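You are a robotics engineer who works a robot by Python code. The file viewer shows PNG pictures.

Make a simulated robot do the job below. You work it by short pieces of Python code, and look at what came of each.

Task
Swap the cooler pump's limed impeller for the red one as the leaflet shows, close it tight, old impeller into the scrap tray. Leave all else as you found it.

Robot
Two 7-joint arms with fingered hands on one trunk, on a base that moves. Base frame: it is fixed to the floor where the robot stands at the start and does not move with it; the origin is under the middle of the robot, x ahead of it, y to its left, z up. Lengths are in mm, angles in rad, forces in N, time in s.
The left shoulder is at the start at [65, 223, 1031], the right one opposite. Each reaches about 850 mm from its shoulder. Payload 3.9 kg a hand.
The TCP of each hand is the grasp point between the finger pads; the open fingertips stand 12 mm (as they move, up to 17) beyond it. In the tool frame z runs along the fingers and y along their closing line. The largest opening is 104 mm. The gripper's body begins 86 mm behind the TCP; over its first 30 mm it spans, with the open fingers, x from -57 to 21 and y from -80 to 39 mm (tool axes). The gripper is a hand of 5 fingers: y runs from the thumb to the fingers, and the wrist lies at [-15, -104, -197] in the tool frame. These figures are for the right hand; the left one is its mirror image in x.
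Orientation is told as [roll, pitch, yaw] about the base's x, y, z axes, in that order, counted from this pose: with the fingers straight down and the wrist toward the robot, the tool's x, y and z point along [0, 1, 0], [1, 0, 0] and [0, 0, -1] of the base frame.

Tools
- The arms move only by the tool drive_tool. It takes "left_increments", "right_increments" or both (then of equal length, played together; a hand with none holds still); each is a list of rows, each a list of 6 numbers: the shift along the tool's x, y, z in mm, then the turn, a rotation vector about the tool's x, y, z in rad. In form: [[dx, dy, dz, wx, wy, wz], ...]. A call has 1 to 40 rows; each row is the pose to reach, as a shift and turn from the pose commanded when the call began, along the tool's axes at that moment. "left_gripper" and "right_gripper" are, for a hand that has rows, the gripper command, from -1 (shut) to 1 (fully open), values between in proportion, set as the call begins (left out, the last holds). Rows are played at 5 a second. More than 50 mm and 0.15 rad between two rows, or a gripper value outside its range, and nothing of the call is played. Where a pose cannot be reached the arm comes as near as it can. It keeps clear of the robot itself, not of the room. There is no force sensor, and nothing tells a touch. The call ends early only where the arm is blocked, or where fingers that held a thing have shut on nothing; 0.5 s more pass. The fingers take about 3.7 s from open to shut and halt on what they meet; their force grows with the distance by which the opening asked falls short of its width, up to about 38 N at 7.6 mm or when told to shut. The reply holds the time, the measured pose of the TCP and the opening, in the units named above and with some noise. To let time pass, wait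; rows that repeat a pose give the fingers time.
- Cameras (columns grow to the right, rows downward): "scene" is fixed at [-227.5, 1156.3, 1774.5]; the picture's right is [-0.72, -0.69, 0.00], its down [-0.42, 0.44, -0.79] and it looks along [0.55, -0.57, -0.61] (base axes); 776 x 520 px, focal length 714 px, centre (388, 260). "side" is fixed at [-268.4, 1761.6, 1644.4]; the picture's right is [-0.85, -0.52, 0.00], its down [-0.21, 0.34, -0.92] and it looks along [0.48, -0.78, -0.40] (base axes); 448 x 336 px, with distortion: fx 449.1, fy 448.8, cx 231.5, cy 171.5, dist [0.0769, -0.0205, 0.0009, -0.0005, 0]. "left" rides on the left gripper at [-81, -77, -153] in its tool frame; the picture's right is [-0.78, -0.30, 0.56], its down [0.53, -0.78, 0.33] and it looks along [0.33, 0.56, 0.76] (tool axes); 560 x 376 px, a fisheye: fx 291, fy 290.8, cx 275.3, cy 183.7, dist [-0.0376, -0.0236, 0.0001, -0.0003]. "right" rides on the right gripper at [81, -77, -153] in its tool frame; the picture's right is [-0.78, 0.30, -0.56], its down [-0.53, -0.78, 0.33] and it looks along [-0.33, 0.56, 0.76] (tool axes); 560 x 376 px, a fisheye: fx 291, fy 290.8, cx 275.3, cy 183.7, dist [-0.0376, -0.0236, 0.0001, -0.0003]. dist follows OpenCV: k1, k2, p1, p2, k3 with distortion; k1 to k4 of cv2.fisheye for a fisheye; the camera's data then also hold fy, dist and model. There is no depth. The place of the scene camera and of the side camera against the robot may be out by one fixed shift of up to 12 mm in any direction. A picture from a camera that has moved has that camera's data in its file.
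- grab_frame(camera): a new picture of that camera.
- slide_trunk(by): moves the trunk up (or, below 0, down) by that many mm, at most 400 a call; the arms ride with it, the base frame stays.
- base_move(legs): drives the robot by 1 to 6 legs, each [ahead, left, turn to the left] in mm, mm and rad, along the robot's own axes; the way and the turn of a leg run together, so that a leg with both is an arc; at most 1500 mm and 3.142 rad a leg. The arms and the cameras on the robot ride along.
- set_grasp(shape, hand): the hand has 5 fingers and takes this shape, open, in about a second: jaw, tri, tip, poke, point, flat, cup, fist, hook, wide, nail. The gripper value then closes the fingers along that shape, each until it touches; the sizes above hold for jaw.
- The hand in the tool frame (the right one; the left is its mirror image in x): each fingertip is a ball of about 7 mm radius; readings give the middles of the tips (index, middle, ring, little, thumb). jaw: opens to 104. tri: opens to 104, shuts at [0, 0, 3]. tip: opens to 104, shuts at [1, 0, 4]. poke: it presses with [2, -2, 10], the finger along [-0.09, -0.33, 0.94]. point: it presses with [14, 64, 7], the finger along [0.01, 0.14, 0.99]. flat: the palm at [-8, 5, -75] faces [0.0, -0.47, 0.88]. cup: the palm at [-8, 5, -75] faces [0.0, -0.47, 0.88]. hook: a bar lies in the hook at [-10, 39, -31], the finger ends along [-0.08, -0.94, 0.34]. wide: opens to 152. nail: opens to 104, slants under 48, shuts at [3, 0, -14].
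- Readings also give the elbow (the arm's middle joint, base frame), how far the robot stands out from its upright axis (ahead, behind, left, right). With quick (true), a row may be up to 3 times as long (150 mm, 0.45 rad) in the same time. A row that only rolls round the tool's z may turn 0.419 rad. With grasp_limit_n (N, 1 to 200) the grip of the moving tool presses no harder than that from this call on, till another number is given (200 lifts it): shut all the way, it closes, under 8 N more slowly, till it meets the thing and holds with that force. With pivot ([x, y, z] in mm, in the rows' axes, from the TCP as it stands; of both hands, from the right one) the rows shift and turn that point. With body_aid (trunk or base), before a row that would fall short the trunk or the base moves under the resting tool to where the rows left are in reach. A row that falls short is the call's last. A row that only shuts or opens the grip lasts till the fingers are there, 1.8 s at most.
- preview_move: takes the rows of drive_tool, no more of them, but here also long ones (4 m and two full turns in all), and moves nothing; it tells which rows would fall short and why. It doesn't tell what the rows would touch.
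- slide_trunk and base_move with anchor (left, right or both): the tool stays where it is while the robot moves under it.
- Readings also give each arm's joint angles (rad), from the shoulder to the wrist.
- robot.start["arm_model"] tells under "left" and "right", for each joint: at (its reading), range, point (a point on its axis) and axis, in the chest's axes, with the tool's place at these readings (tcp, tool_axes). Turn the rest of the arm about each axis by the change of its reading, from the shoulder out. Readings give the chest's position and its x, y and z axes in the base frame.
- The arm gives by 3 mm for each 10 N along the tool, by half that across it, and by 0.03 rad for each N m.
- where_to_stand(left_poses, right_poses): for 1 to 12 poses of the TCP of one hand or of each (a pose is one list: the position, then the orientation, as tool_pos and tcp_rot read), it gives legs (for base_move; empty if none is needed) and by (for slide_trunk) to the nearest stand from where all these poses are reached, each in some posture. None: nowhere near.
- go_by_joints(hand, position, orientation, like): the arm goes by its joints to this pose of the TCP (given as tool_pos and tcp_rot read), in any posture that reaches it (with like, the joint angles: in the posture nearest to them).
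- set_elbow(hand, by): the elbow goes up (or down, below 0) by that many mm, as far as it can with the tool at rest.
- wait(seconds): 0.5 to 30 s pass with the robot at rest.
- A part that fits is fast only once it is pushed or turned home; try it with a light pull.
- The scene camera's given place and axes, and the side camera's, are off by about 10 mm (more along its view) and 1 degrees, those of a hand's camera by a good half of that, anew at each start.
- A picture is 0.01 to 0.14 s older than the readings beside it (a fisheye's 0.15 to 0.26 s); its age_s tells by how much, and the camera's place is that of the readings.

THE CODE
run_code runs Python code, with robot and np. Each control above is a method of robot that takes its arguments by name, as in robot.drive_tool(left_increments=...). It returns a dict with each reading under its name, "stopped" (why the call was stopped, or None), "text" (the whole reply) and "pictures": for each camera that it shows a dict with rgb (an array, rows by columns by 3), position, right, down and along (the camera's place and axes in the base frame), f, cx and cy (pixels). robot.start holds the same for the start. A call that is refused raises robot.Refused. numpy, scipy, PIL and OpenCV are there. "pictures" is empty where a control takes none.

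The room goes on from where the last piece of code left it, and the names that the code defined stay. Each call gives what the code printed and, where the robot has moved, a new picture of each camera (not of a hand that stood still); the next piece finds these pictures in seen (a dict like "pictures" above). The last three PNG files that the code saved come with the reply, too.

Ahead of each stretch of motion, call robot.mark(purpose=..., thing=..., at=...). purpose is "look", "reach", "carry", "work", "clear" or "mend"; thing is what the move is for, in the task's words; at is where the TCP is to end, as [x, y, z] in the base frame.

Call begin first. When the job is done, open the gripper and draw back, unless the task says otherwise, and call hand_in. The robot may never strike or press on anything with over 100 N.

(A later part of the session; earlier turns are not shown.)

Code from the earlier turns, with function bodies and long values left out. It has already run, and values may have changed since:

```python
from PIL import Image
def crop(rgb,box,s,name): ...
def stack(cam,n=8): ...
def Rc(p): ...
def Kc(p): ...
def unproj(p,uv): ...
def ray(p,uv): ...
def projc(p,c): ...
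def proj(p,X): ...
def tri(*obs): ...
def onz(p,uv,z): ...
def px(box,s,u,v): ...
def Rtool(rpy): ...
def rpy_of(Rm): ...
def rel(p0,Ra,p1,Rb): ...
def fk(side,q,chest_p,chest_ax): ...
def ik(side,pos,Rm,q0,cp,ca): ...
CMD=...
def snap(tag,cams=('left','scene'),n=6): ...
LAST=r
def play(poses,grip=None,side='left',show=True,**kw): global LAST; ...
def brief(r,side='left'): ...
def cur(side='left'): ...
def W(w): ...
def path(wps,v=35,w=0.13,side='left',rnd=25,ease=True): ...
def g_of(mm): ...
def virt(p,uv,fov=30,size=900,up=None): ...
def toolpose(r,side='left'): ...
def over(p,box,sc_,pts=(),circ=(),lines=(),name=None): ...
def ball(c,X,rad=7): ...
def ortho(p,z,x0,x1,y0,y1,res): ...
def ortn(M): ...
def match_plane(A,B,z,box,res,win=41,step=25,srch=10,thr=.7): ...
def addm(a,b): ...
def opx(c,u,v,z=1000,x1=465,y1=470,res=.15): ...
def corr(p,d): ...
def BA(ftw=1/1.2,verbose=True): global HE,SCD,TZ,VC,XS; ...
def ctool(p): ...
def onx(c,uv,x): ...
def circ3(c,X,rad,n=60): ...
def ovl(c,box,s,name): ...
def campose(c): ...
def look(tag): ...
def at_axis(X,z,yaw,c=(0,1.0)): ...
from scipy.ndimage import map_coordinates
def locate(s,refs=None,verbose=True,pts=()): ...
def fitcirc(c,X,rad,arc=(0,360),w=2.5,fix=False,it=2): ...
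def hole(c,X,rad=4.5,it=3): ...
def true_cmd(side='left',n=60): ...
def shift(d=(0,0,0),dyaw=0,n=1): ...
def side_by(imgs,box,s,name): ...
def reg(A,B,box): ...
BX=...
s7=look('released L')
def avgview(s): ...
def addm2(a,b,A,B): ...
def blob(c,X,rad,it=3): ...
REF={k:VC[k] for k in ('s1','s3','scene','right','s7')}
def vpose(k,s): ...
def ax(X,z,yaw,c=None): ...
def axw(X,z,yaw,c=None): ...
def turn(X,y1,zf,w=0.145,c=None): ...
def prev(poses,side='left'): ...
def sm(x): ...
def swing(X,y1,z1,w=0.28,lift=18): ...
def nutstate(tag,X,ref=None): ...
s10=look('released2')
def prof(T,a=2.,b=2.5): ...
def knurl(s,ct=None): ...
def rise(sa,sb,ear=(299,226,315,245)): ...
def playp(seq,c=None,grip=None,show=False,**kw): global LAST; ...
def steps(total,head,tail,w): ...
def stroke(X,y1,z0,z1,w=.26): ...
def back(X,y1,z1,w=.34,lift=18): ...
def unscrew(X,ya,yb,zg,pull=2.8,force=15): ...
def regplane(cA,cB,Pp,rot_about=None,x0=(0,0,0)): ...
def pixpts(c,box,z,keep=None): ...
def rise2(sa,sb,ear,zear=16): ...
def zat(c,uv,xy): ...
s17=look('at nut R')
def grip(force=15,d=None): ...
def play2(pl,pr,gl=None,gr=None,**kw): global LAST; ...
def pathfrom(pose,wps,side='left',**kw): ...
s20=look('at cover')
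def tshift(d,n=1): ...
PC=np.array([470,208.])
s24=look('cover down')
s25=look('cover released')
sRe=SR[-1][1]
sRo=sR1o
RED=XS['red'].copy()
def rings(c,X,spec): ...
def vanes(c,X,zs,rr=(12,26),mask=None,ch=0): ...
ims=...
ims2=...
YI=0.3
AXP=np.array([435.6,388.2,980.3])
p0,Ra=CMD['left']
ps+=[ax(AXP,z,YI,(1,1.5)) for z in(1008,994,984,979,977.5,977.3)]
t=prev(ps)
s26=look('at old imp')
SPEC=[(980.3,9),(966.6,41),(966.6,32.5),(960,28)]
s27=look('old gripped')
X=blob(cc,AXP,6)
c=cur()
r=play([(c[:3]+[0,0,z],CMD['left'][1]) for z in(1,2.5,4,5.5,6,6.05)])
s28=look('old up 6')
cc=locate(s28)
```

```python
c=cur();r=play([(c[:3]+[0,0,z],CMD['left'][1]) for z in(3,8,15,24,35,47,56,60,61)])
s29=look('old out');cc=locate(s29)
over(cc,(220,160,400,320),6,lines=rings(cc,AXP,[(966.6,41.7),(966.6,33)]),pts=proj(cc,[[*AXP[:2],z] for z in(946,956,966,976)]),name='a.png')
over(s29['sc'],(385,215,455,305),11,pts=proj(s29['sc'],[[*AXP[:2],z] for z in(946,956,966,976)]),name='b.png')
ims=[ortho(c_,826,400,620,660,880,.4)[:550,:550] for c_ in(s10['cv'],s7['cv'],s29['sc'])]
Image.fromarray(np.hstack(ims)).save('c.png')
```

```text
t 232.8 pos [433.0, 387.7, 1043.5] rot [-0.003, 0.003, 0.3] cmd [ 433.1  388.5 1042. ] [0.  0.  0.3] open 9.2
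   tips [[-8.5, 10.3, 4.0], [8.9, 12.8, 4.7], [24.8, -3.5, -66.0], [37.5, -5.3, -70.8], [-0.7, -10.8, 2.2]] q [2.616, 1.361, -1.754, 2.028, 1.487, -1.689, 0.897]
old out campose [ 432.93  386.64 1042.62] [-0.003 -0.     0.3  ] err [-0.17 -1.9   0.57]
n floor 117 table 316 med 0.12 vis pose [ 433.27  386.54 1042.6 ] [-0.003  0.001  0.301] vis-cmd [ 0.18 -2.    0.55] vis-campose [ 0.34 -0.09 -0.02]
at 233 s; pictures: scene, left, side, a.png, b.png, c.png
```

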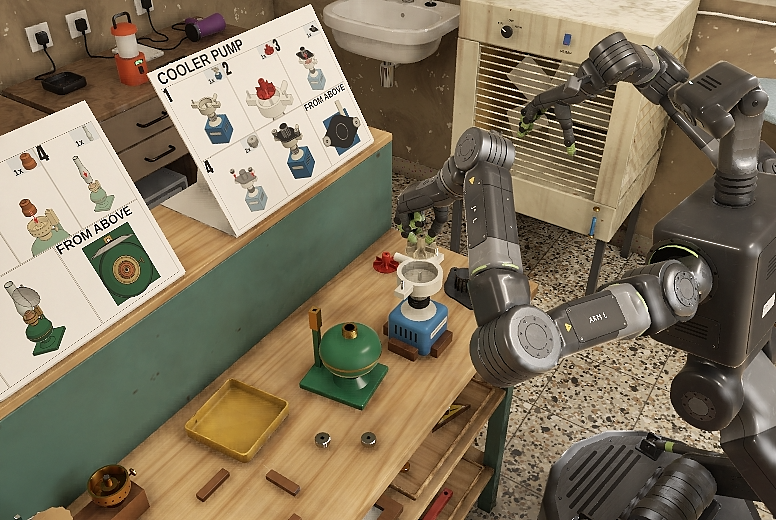

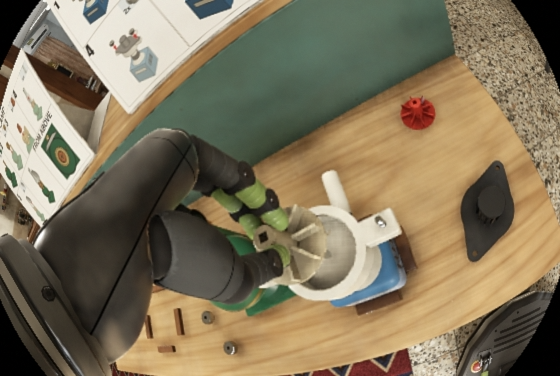

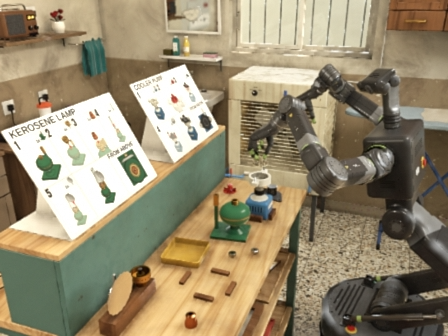

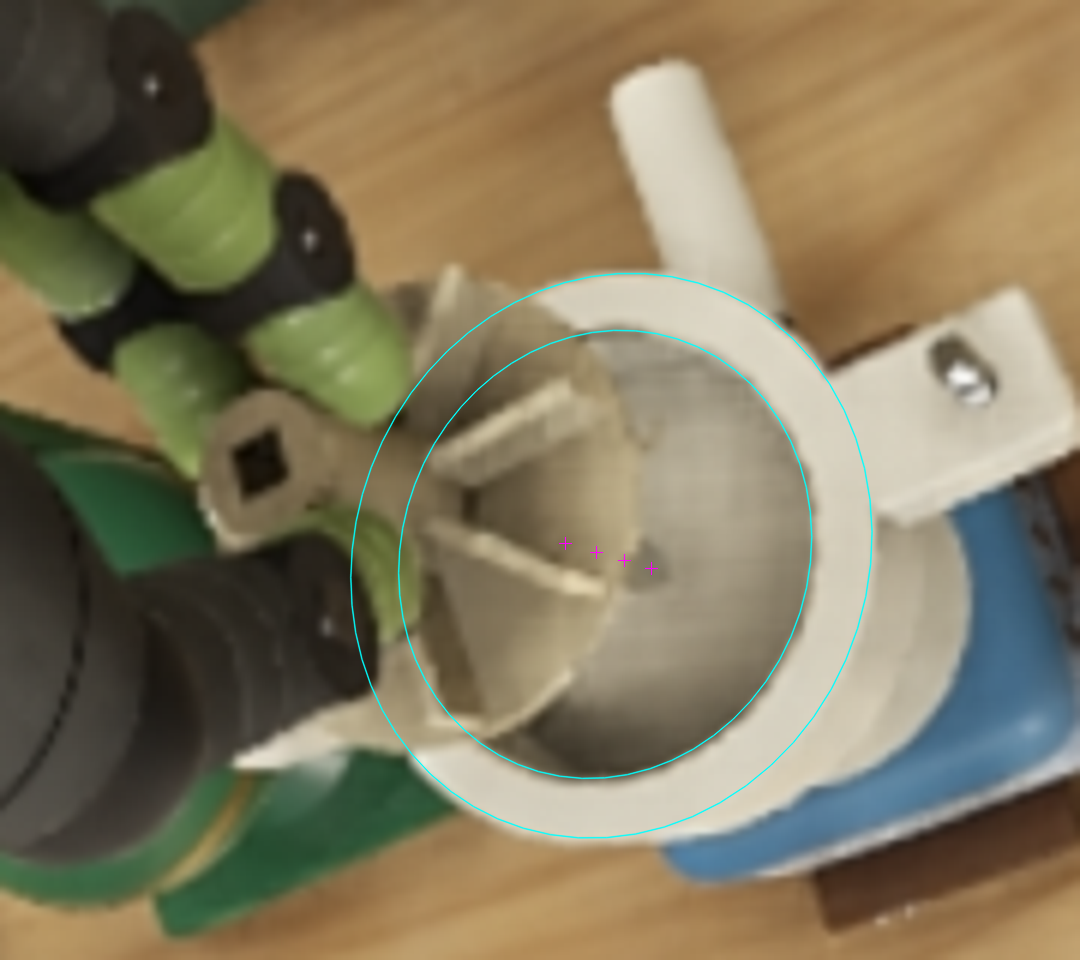

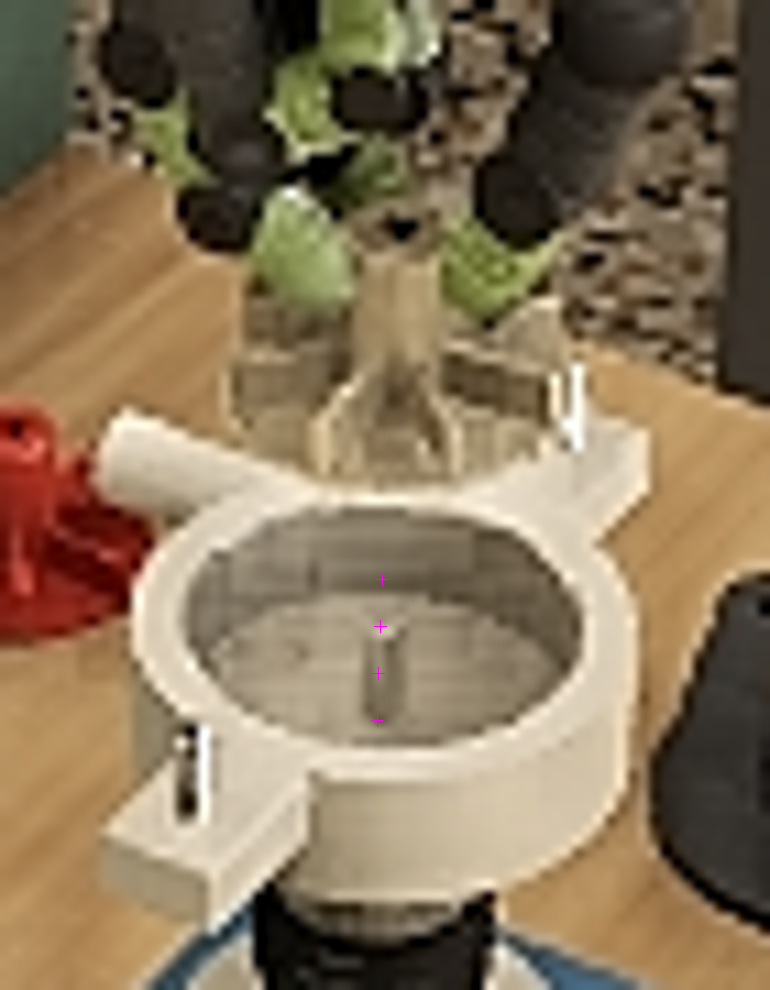

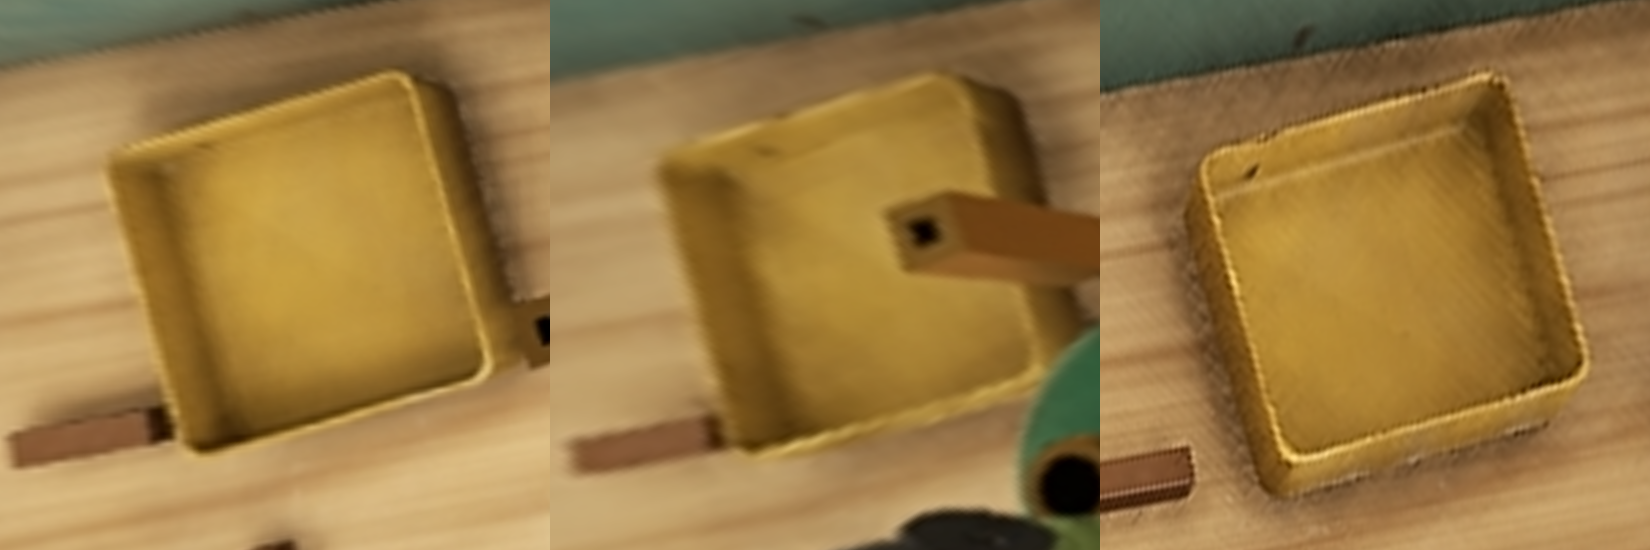

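```python
TR=np.array([510,758.]);robot.mark(purpose='carry',thing='limed impeller, into the scrap tray',at=[510,758,833])
ps=path([axw([495,735],1030,0.52),axw(TR,950,.55),axw(TR,848,.55)],v=38,w=.145,rnd=70)
ps+=[ax(TR,z,.55) for z in(840,835.5,833.3,832.9)]
print(np.array([np.r_[p,rpy_of(R_)[2]] for p,R_ in ps]).round(1))
t=prev(ps);print(len(ps),t);assert 'every' in t
r=play(ps);print(r['left_elbow'])
s30=look('old in tray')
side_by([s29['left']['rgb'],s30['left']['rgb']],(220,160,380,320),4.5,'a.png')
crop(s30['scene']['rgb'],(170,340,320,470),7,'b.png')
over(s30['sc'],(390,240,450,305),14,pts=proj(s30['sc'],[[*AXP[:2],z] for z in(946,965.5)]),name='c.png')
```

```text
[[ 435.6  403.1 1041.5    0.3]
 [ 440.7  432.2 1040.3    0.3]
 [ 447.1  468.6 1038.8    0.4]
 [ 453.5  505.  1037.4    0.4]
 [ 459.9  541.4 1035.9    0.4]
 [ 466.2  577.7 1034.5    0.4]
 [ 472.6  614.1 1033.     0.4]
 [ 479.   650.5 1031.6    0.5]
 [ 485.5  686.8 1029.     0.5]
 [ 492.8  721.2 1018.4    0.5]
 [ 500.5  744.9  992.3    0.5]
 [ 505.9  753.4  956.8    0.5]
 [ 508.4  757.3  920.1    0.5]
 [ 508.9  757.9  883.2    0.6]
 [ 508.9  757.9  858.5    0.6]
 [ 508.9  757.9  846.2    0.6]
 [ 508.9  757.9  838.2    0.6]
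 [ 508.9  757.9  833.7    0.6]
 [ 508.9  757.9  831.5    0.6]
 [ 508.9  757.9  831.1    0.6]]
20 every row is in reach
t 237.3 pos [508.9, 756.6, 833.0] rot [0.002, -0.002, 0.545] cmd [508.9 757.9 831.1] [0.   0.   0.55] open 7.9
   tips [[-9.4, 8.0, 3.6], [8.9, 12.8, 4.7], [24.8, -3.5, -66.0], [37.5, -5.3, -70.8], [-0.2, -12.2, 1.8]] q [1.957, 1.319, -1.866, 0.77, 1.691, -0.878, -0.019]
[161.9, 537.4, 1046.2]
old in tray campose [509.98 755.78 834.31] [ 0.001 -0.005  0.545] err [ 1.12 -2.13  3.21]
at 237 s; pictures: scene, left, side, a.png, b.png, c.png
```

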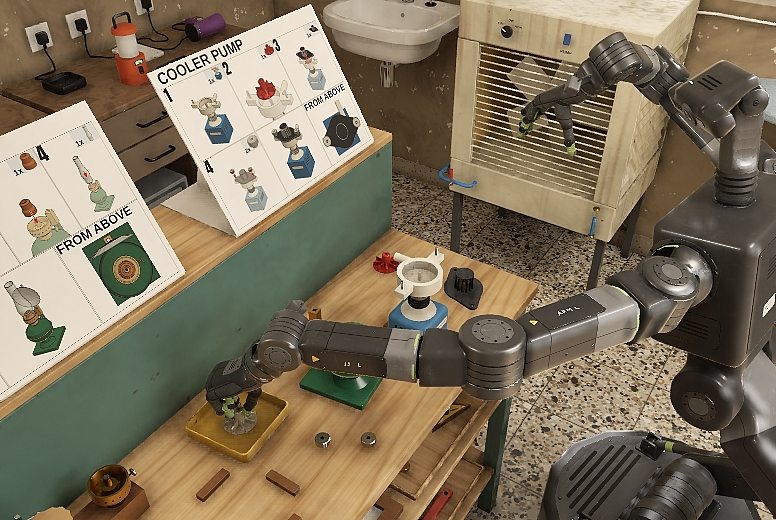

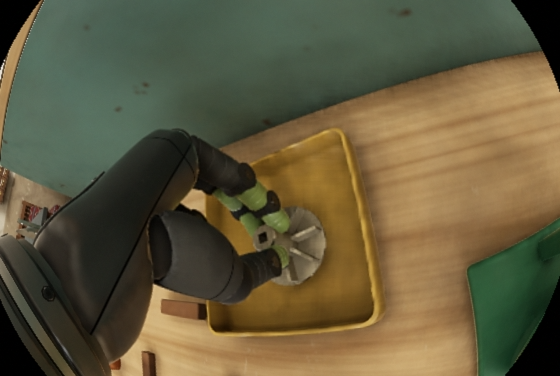

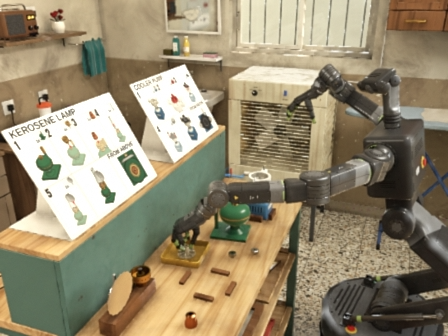

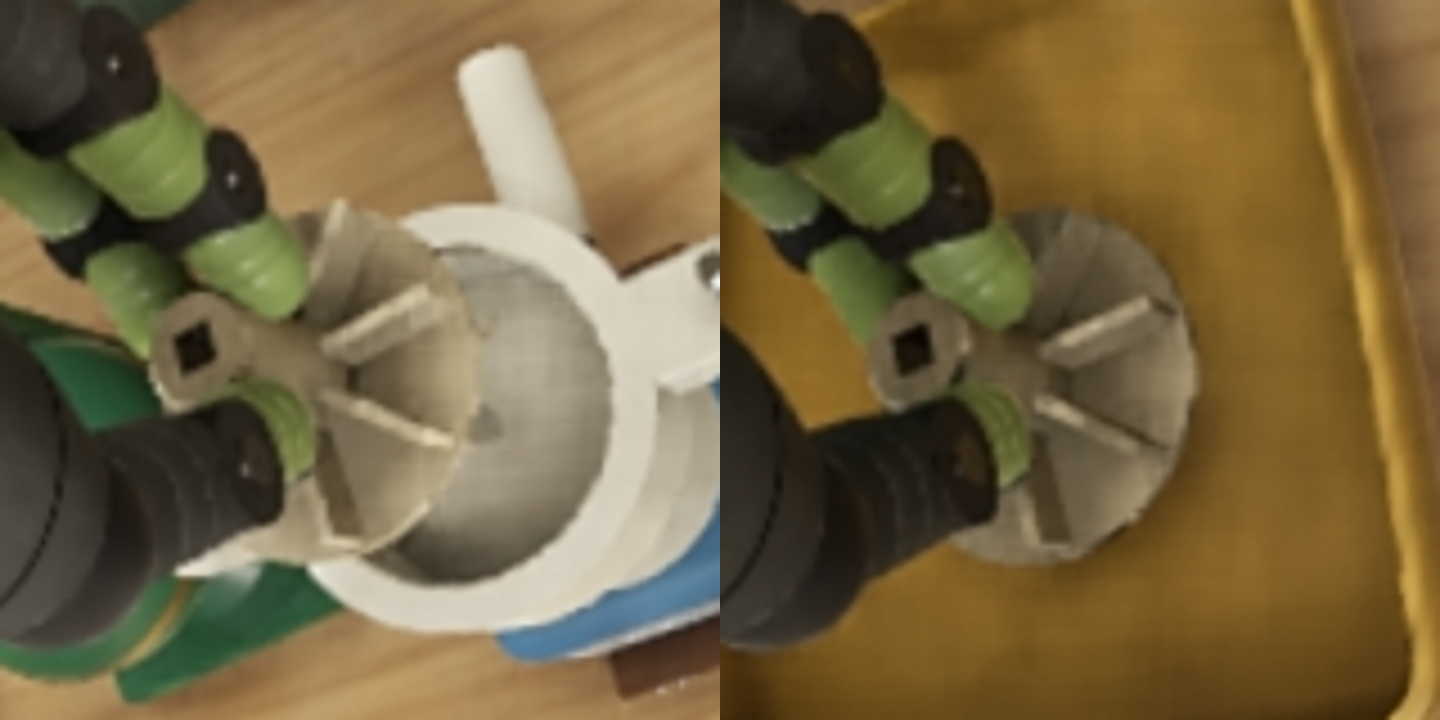

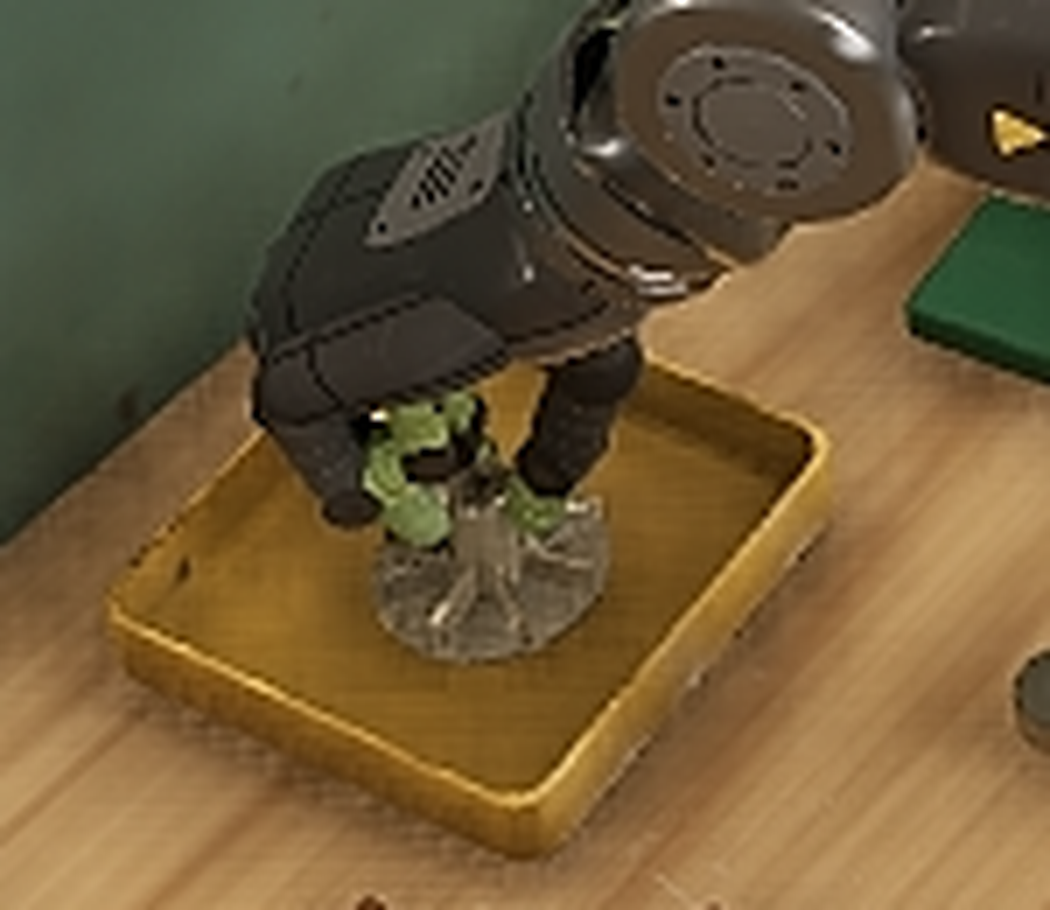

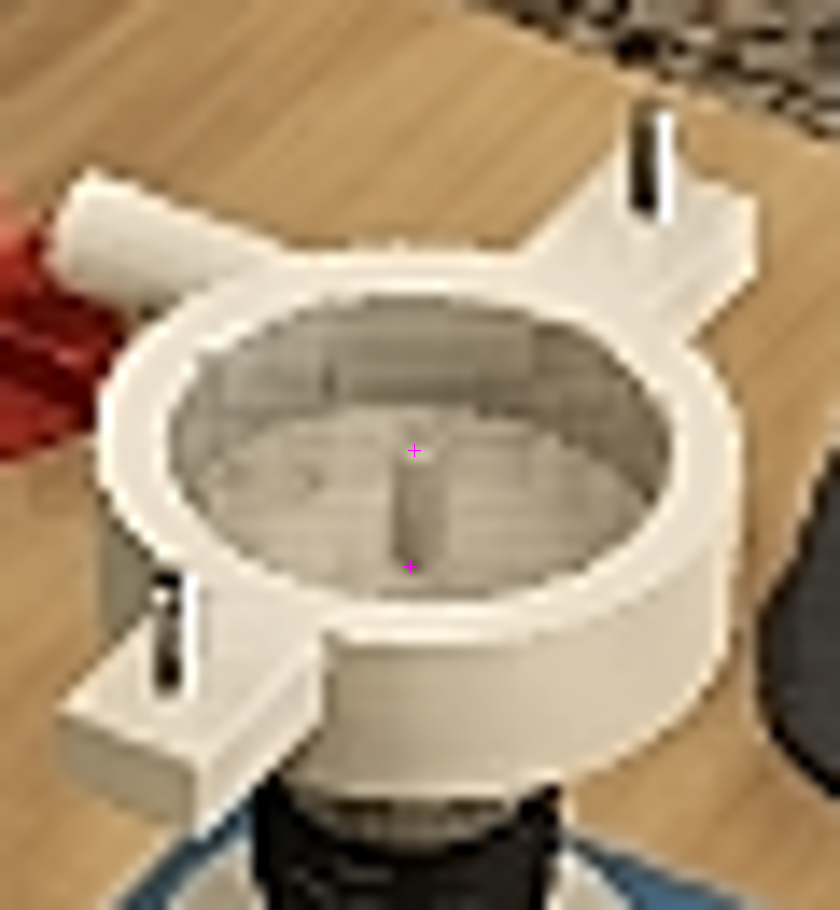

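```python
robot.mark(purpose='clear',thing='limed impeller',at=[510,758,880])
r=play(shift([0,0,0]),grip=g_of(34))
robot.mark(purpose='reach',thing='red impeller',at=[638,262,830])
YR=YI-np.radians(7.0)
p0,Ra=CMD['left'];ps=[(p0+[0,0,8],Ra),(p0+[0,0,28],Ra)]
ps+=pathfrom(ps[-1],[axw(TR+[0,-5],960,0.5),axw([535,640],1030,0.42),axw([600,340],1025,.22),axw(RED+[-3,0,0],965,YR)],v=38,w=.145,rnd=60)
print(np.array([np.r_[p,rpy_of(R_)[2]] for p,R_ in ps]).round(1))
t=prev(ps);print(len(ps),t);assert 'every' in t
r=play(ps);print(r['left_elbow'])
def clear_of(q,pts):
    _,_,J=fk('left',q,np.array(LAST['chest position']),LAST['chest axes']);out=[]
    for X in pts:
        X=np.array(X,float);d=[]
        for a,b in((J[3],J[4]),(J[4],J[5]),(J[2],J[3])):
            t=np.clip((X-a)@(b-a)/((b-a)@(b-a)),0,1);d.append(np.linalg.norm(a+t*(b-a)-X))
        out.append(round(min(d)))
    return out,J[3].round()
OBST=[[446,329,985],[425,448,985],[510,376,965]]
def descend_check(z):
    q=np.array(LAST['left_joint angles'])
    for zz in np.linspace(CMD['left'][0][2],z,6): q,e=ik('left',*ax(RED,zz,YR),q,np.array(LAST['chest position']),LAST['chest axes'])
    print('predicted',q.round(2),clear_of(q,OBST))
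descend_check(830)
```

```text
t 239.7 pos [508.2, 756.5, 832.3] rot [0.002, 0.0, 0.543] cmd [508.9 757.9 831.1] [0.   0.   0.55] open 34.5
   tips [[-7.9, 23.9, 4.2], [9.7, 25.3, 4.0], [25.1, -7.2, -55.2], [36.0, -8.4, -62.3], [0.0, -24.9, 3.4]] q [1.958, 1.326, -1.866, 0.782, 1.684, -0.88, -0.012]
[[ 508.9  757.9  839.1    0.6]
 [ 508.9  757.9  859.1    0.6]
 [ 508.8  757.2  873.7    0.5]
 [ 508.8  755.7  903.     0.5]
 [ 509.9  748.8  938.7    0.5]
 [ 514.1  728.7  968.8    0.5]
 [ 520.3  700.3  990.9    0.5]
 [ 527.2  669.  1008.6    0.4]
 [ 534.6  635.3 1020.8    0.4]
 [ 542.2  600.1 1026.7    0.4]
 [ 549.9  564.3 1026.9    0.4]
 [ 557.7  528.5 1026.3    0.3]
 [ 565.4  492.6 1025.7    0.3]
 [ 573.1  456.8 1025.1    0.3]
 [ 580.8  421.  1024.5    0.3]
 [ 588.7  385.3 1023.5    0.2]
 [ 598.2  350.5 1017.4    0.2]
 [ 609.6  318.4 1004.1    0.2]
 [ 622.5  290.5  984.2    0.2]
 [ 631.3  272.5  970.2    0.2]
 [ 635.7  263.5  963.2    0.2]]
21 every row is in reach
t 244.5 pos [634.9, 261.0, 965.3] rot [0.0, 0.003, 0.18] cmd [635.7 263.5 963.2] [0.    0.    0.178] open 34.5
   tips [[-7.9, 23.9, 4.2], [8.7, 24.1, 3.8], [25.1, -7.2, -55.2], [36.0, -8.4, -62.3], [0.0, -24.9, 3.4]] q [2.217, 0.784, -1.822, 1.532, 1.365, -1.264, 0.962]
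[290.0, 439.8, 1131.6]
predicted [ 1.99  0.81 -1.92  1.6   1.14 -1.04  1.13] ([61, 102, 104], array([ 300.,  446., 1078.]))
at 244 s; pictures: scene, left, side
```

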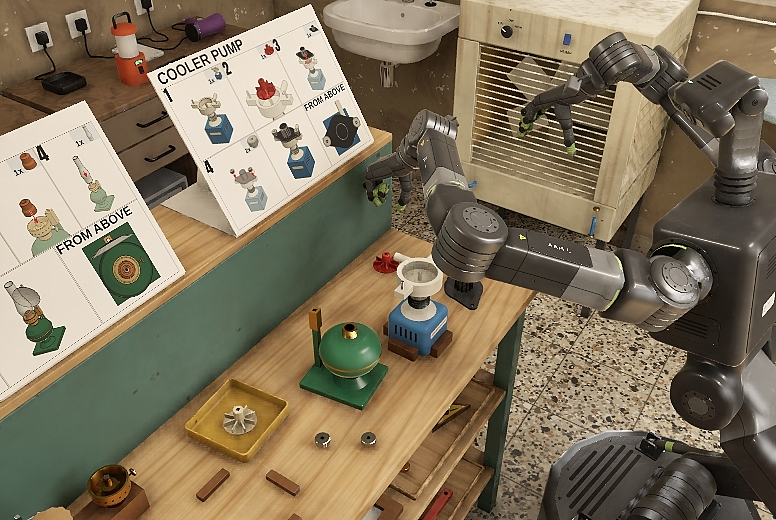

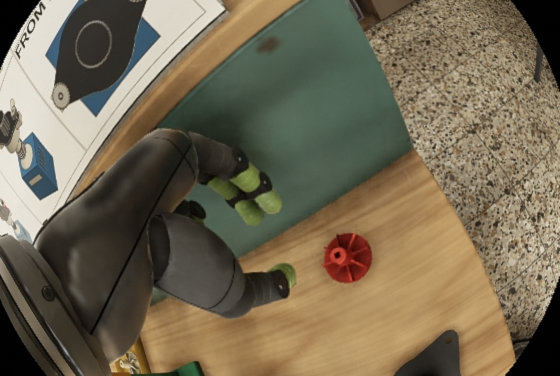

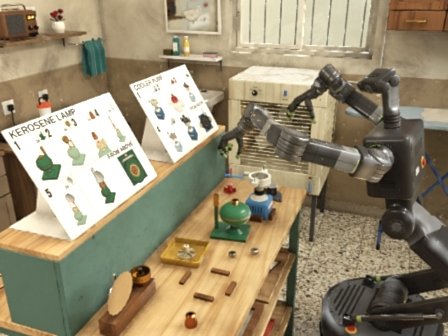

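```python
r=robot.set_elbow(hand='left',by=75);LAST=r;brief(r);print(r['left_elbow'],r['stopped'])
descend_check(830)
s31=look('above red');cc=locate(s31);X=blob(cc,RED,6);print(X,vanes(cc,RED,np.arange(810,820,.5)))
tc=true_cmd(n=25)
```

```text
t 245.8 pos [635.1, 261.3, 965.4] rot [0.0, 0.003, 0.18] cmd [635.7 263.5 963.2] [0.    0.    0.178] open 34.5
   tips [[-7.9, 23.9, 4.2], [8.7, 24.1, 3.8], [25.1, -7.2, -55.2], [36.0, -8.4, -62.3], [0.0, -24.9, 3.4]] q [2.531, 0.651, -2.335, 1.532, 1.639, -0.972, 0.983]
[271.1, 408.8, 1204.9] None
predicted [ 2.31  0.65 -2.44  1.6   1.34 -0.75  1.26] ([87, 154, 123], array([ 304.,  409., 1156.]))
above red campose [635.28 259.89 964.29] [0.001 0.002 0.18 ] err [-0.38 -3.66  1.09]
n floor 198 table 137 med 0.09 vis pose [634.   258.47 963.65] [0.001 0.003 0.181] vis-cmd [-1.66 -5.07  0.45] vis-campose [-1.29 -1.41 -0.64]
[640.591 263.273 834.55 ] (np.float64(107.7), np.float64(815.5), np.float64(3.0))
true cmd [634.658 261.891 964.803] [-0.002  0.005  0.178] rms 0.3372010205460949 diff [-1.002 -1.656  1.603]
at 246 s; pictures: scene, side
```

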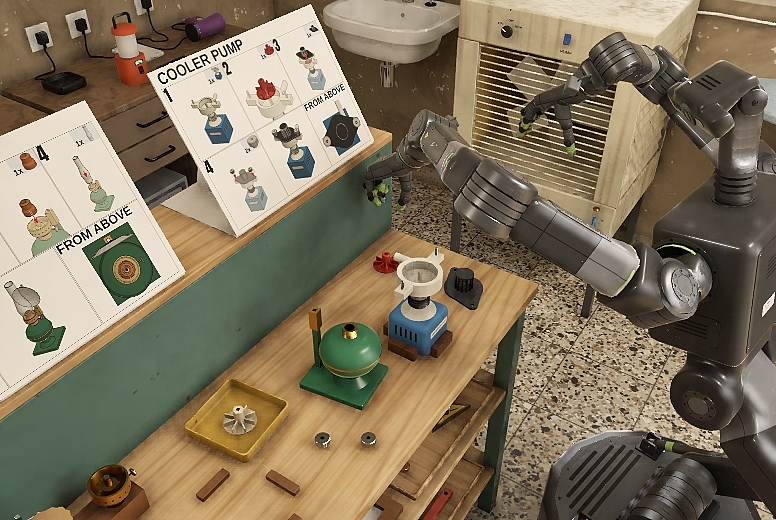

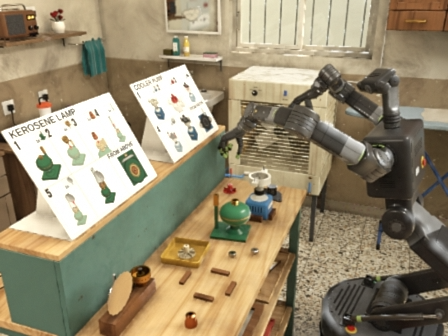

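```python
RT=np.array([640.6+1.2,263.2+2.7]);GH=np.array([1.8,1.9])
r=play([ax(RT+[-3*(1-k),-2*(1-k)],z,YR,GH) for k,z in((.2,953),(.5,930),(.8,900),(1,876))]);cl=clear_of(r['left_joint angles'],OBST);print(cl,r['left_elbow']);descend_check(830)
assert cl[0][0]>100
r=play([ax(RT,z,YR,GH) for z in(860,845,835,831,830.3,830.2)]);print(clear_of(r['left_joint angles'],OBST))
s32=look('at red');cc=locate(s32);X=blob(cc,RED,6);print(X,'in tool',s32['Rv'].T@(X-s32['pv']),vanes(cc,X,np.arange(810,820,.5)))
over(cc,(200,150,400,340),5,lines=rings(cc,X,[(834.5,9),(801,29.5)]),name='a.png');crop(s32['scene']['rgb'],(340,170,520,330),6,'b.png')
```

```text
t 247.7 pos [641.1, 264.8, 875.4] rot [0.0, 0.003, 0.18] cmd [640.7 266.1 874.2] [0.    0.    0.178] open 34.5
   tips [[-7.9, 23.9, 4.2], [8.7, 24.1, 3.8], [25.1, -7.2, -55.2], [36.0, -8.4, -62.3], [0.0, -24.9, 3.4]] q [2.234, 0.752, -2.136, 1.585, 1.326, -0.988, 1.115]
([114, 154, 149], array([ 296.,  433., 1136.])) [294.0, 435.1, 1136.6]
predicted [ 2.15  0.76 -2.17  1.6   1.22 -0.91  1.21] ([74, 125, 113], array([ 303.,  435., 1116.]))
t 249.0 pos [639.7, 266.4, 829.6] rot [0.0, 0.003, 0.18] cmd [640.7 266.1 828.4] [0.    0.    0.178] open 34.5
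   tips [[-7.9, 23.9, 4.2], [8.7, 24.1, 3.8], [25.1, -7.2, -55.2], [36.0, -8.4, -62.3], [0.0, -24.9, 3.4]] q [2.147, 0.757, -2.149, 1.595, 1.225, -0.932, 1.19]
([77, 126, 115], array([ 304.,  435., 1115.]))
at red campose [640.64 263.65 829.85] [0.002 0.001 0.18 ] err [-0.06 -2.44  1.45]
n floor 130 table 54 med 0.07 vis pose [638.99 263.14 828.78] [0.001 0.003 0.18 ] vis-cmd [-1.7  -2.96  0.38] vis-campose [-1.64 -0.52 -1.07]
[640.026 263.337 834.55 ] in tool [ 0.015  1.033 -5.77 ] (np.float64(94.9), np.float64(814.0), np.float64(4.25))
at 249 s; pictures: scene, left, side, a.png, b.png
```

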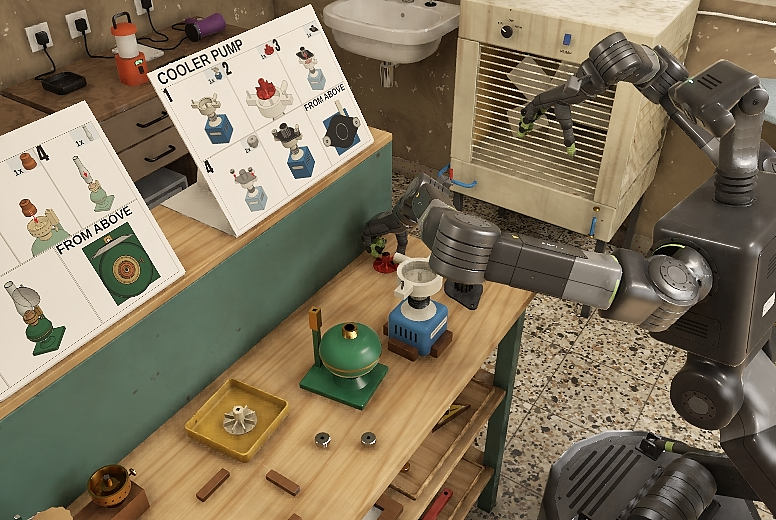

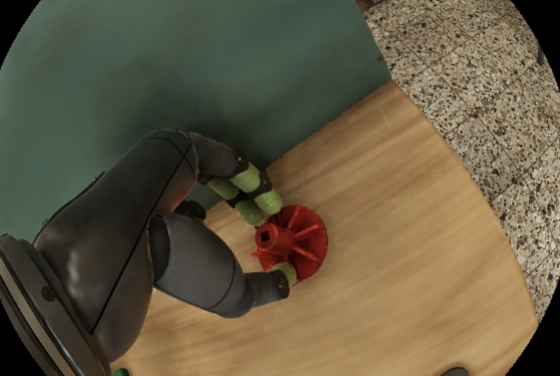

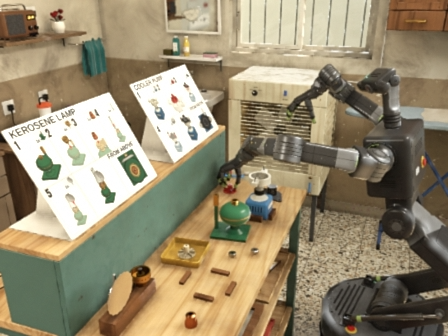

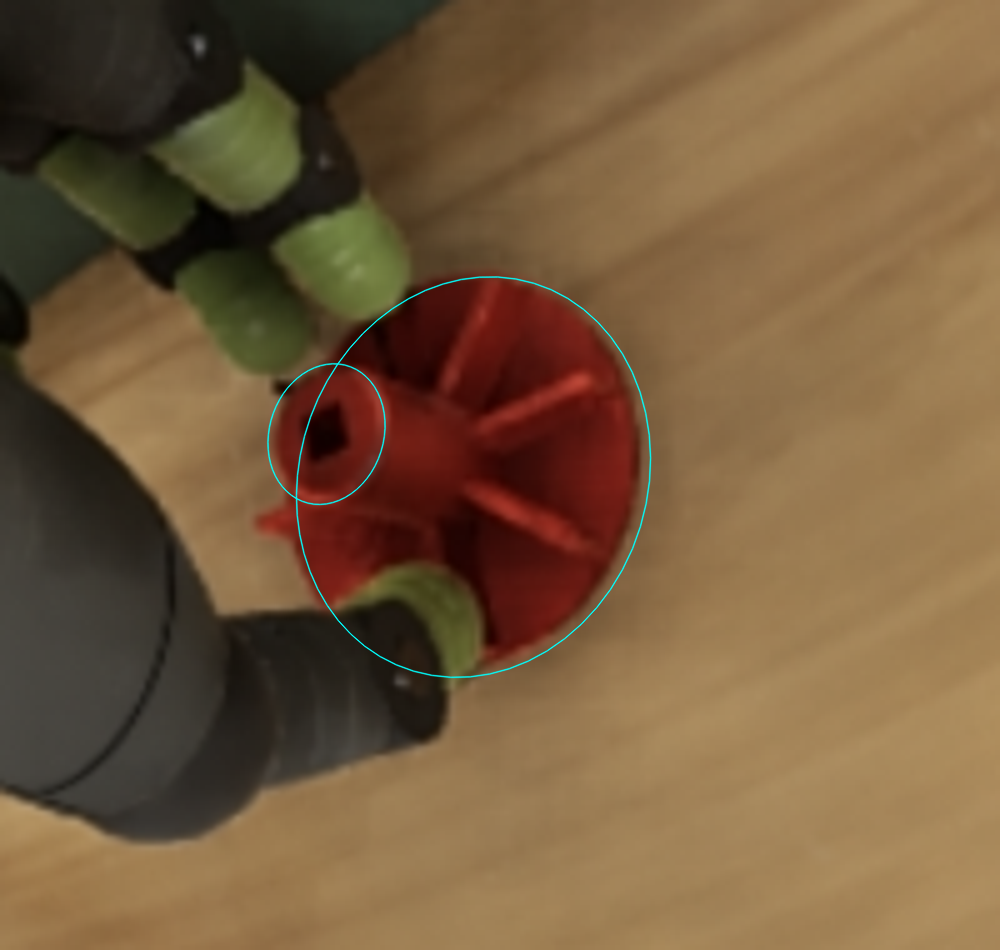

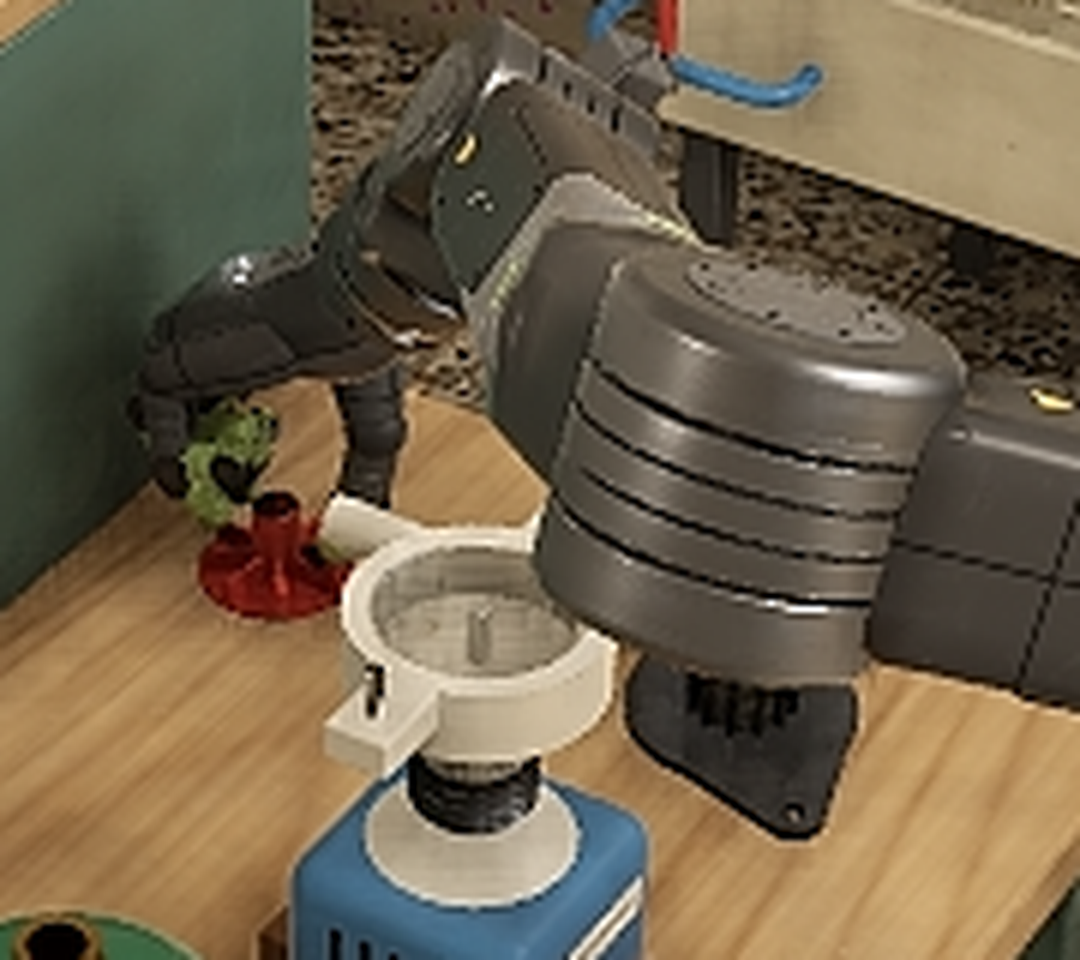

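```python
r=play(tshift([-1.6,-0.8,-0.7])*2,grip=g_of(22),show=False)
r=play(shift(),grip=-1,grasp_limit_n=12)
s33=look('red gripped');print(blob(s33['ct'],[1.7,1.9,-5],6));assert 5<r['left_opening']<14
robot.mark(purpose='carry',thing='red impeller, onto the pump shaft',at=[433,386,976])
p0,Ra=CMD['left'];ps=[(p0+[0,0,5],Ra),(p0+[0,0,22],Ra)]
ps+=pathfrom(ps[-1],[axw(RT+[-12,3],960,YR),axw([560,305],1045,0.23),axw(AXP,1036,YI,GH)],v=34,w=.145,rnd=60)[1:]
AXc=AXP[:2]+[-0.75,0.0]
ps+=[ax(AXc,z,YI,GH) for z in(1024,1012,1004,1000.5,999.6,999.5)]
print(np.array([np.r_[p,rpy_of(R_)[2]] for p,R_ in ps]).round(1))
t=prev(ps);print(len(ps),t);assert 'every' in t
r=play(ps);print(r['left_elbow'])
s34=look('red above shaft');cc=locate(s34)
h=blob(s34['ct'],[1.7,1.9,-5],6);X=s34['pv']+s34['Rv']@h;print(h,X,vanes(cc,X,X[2]-np.arange(17,24,.5)))
over(cc,(220,160,400,320),6,lines=rings(cc,AXP,[(966.6,41.7),(966.6,33)])+rings(cc,X,[(X[2],9),(X[2]-31.5,28.5)]),name='a.png')
over(s34['sc'],(390,230,450,300),14,lines=rings(s34['sc'],AXP,[(966.6,41.7),(966.6,33)])+rings(s34['sc'],X,[(X[2],9),(X[2]-31.5,28.5)]),name='b.png')
side_by([s33['left']['rgb'],s34['left']['rgb']],(220,170,350,300),5.5,'c.png')
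```

```text
t 251.4 pos [638.9, 262.3, 830.8] rot [0.0, 0.003, 0.18] cmd [640.2 264.4 829.1] [0.    0.    0.178] open 7.8
   tips [[-8.7, 7.7, 4.1], [8.9, 13.1, 4.9], [25.7, -6.6, -59.8], [36.0, -6.6, -66.3], [-0.5, -13.1, 2.8]] q [2.147, 0.754, -2.147, 1.599, 1.225, -0.935, 1.196]
red gripped campose [639.27 262.37 830.56] [0.003 0.002 0.18 ] err [-0.92 -2.    1.46]
[ 2.72   0.611 -5.   ]
[[ 640.2  264.4  834.1    0.2]
 [ 640.2  264.4  851.1    0.2]
 [ 635.8  266.2  889.5    0.2]
 [ 631.3  268.2  921.4    0.2]
 [ 622.2  272.7  951.9    0.2]
 [ 607.9  279.9  979.9    0.2]
 [ 589.6  289.4 1004.6    0.2]
 [ 567.4  301.7 1024.3    0.2]
 [ 541.9  317.1 1036.3    0.2]
 [ 515.   334.5 1039.8    0.3]
 [ 488.3  352.4 1038.1    0.3]
 [ 461.5  370.3 1036.2    0.3]
 [ 443.7  382.2 1034.9    0.3]
 [ 434.8  388.2 1034.2    0.3]
 [ 434.   388.2 1022.2    0.3]
 [ 434.   388.2 1010.2    0.3]
 [ 434.   388.2 1002.2    0.3]
 [ 434.   388.2  998.7    0.3]
 [ 434.   388.2  997.8    0.3]
 [ 434.   388.2  997.7    0.3]]
20 every row is in reach
t 255.6 pos [434.3, 386.6, 997.6] rot [0.001, 0.001, 0.295] cmd [434.  388.2 997.7] [0.  0.  0.3] open 7.3
   tips [[-8.7, 7.7, 4.1], [7.7, 13.3, 4.0], [25.1, -4.5, -65.3], [36.9, -5.4, -69.9], [-0.5, -13.1, 2.8]] q [2.58, 1.429, -1.838, 2.121, 1.414, -1.602, 0.929]
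[115.2, 543.8, 1073.5]
red above shaft campose [434.15 385.97 997.57] [0.    0.001 0.295] err [ 0.13 -2.25 -0.13]
n floor 107 table 288 med 0.15 vis pose [434.11 386.14 998.37] [0.002 0.001 0.297] vis-cmd [ 0.09 -2.08  0.67] vis-campose [-0.04  0.18  0.8 ]
[ 2.385  0.659 -5.   ] [ 434.049  388.605 1003.376] (np.float64(54.7), np.float64(982.3762320802712), np.float64(11.75))
at 256 s; pictures: scene, left, side, a.png, b.png, c.png
```

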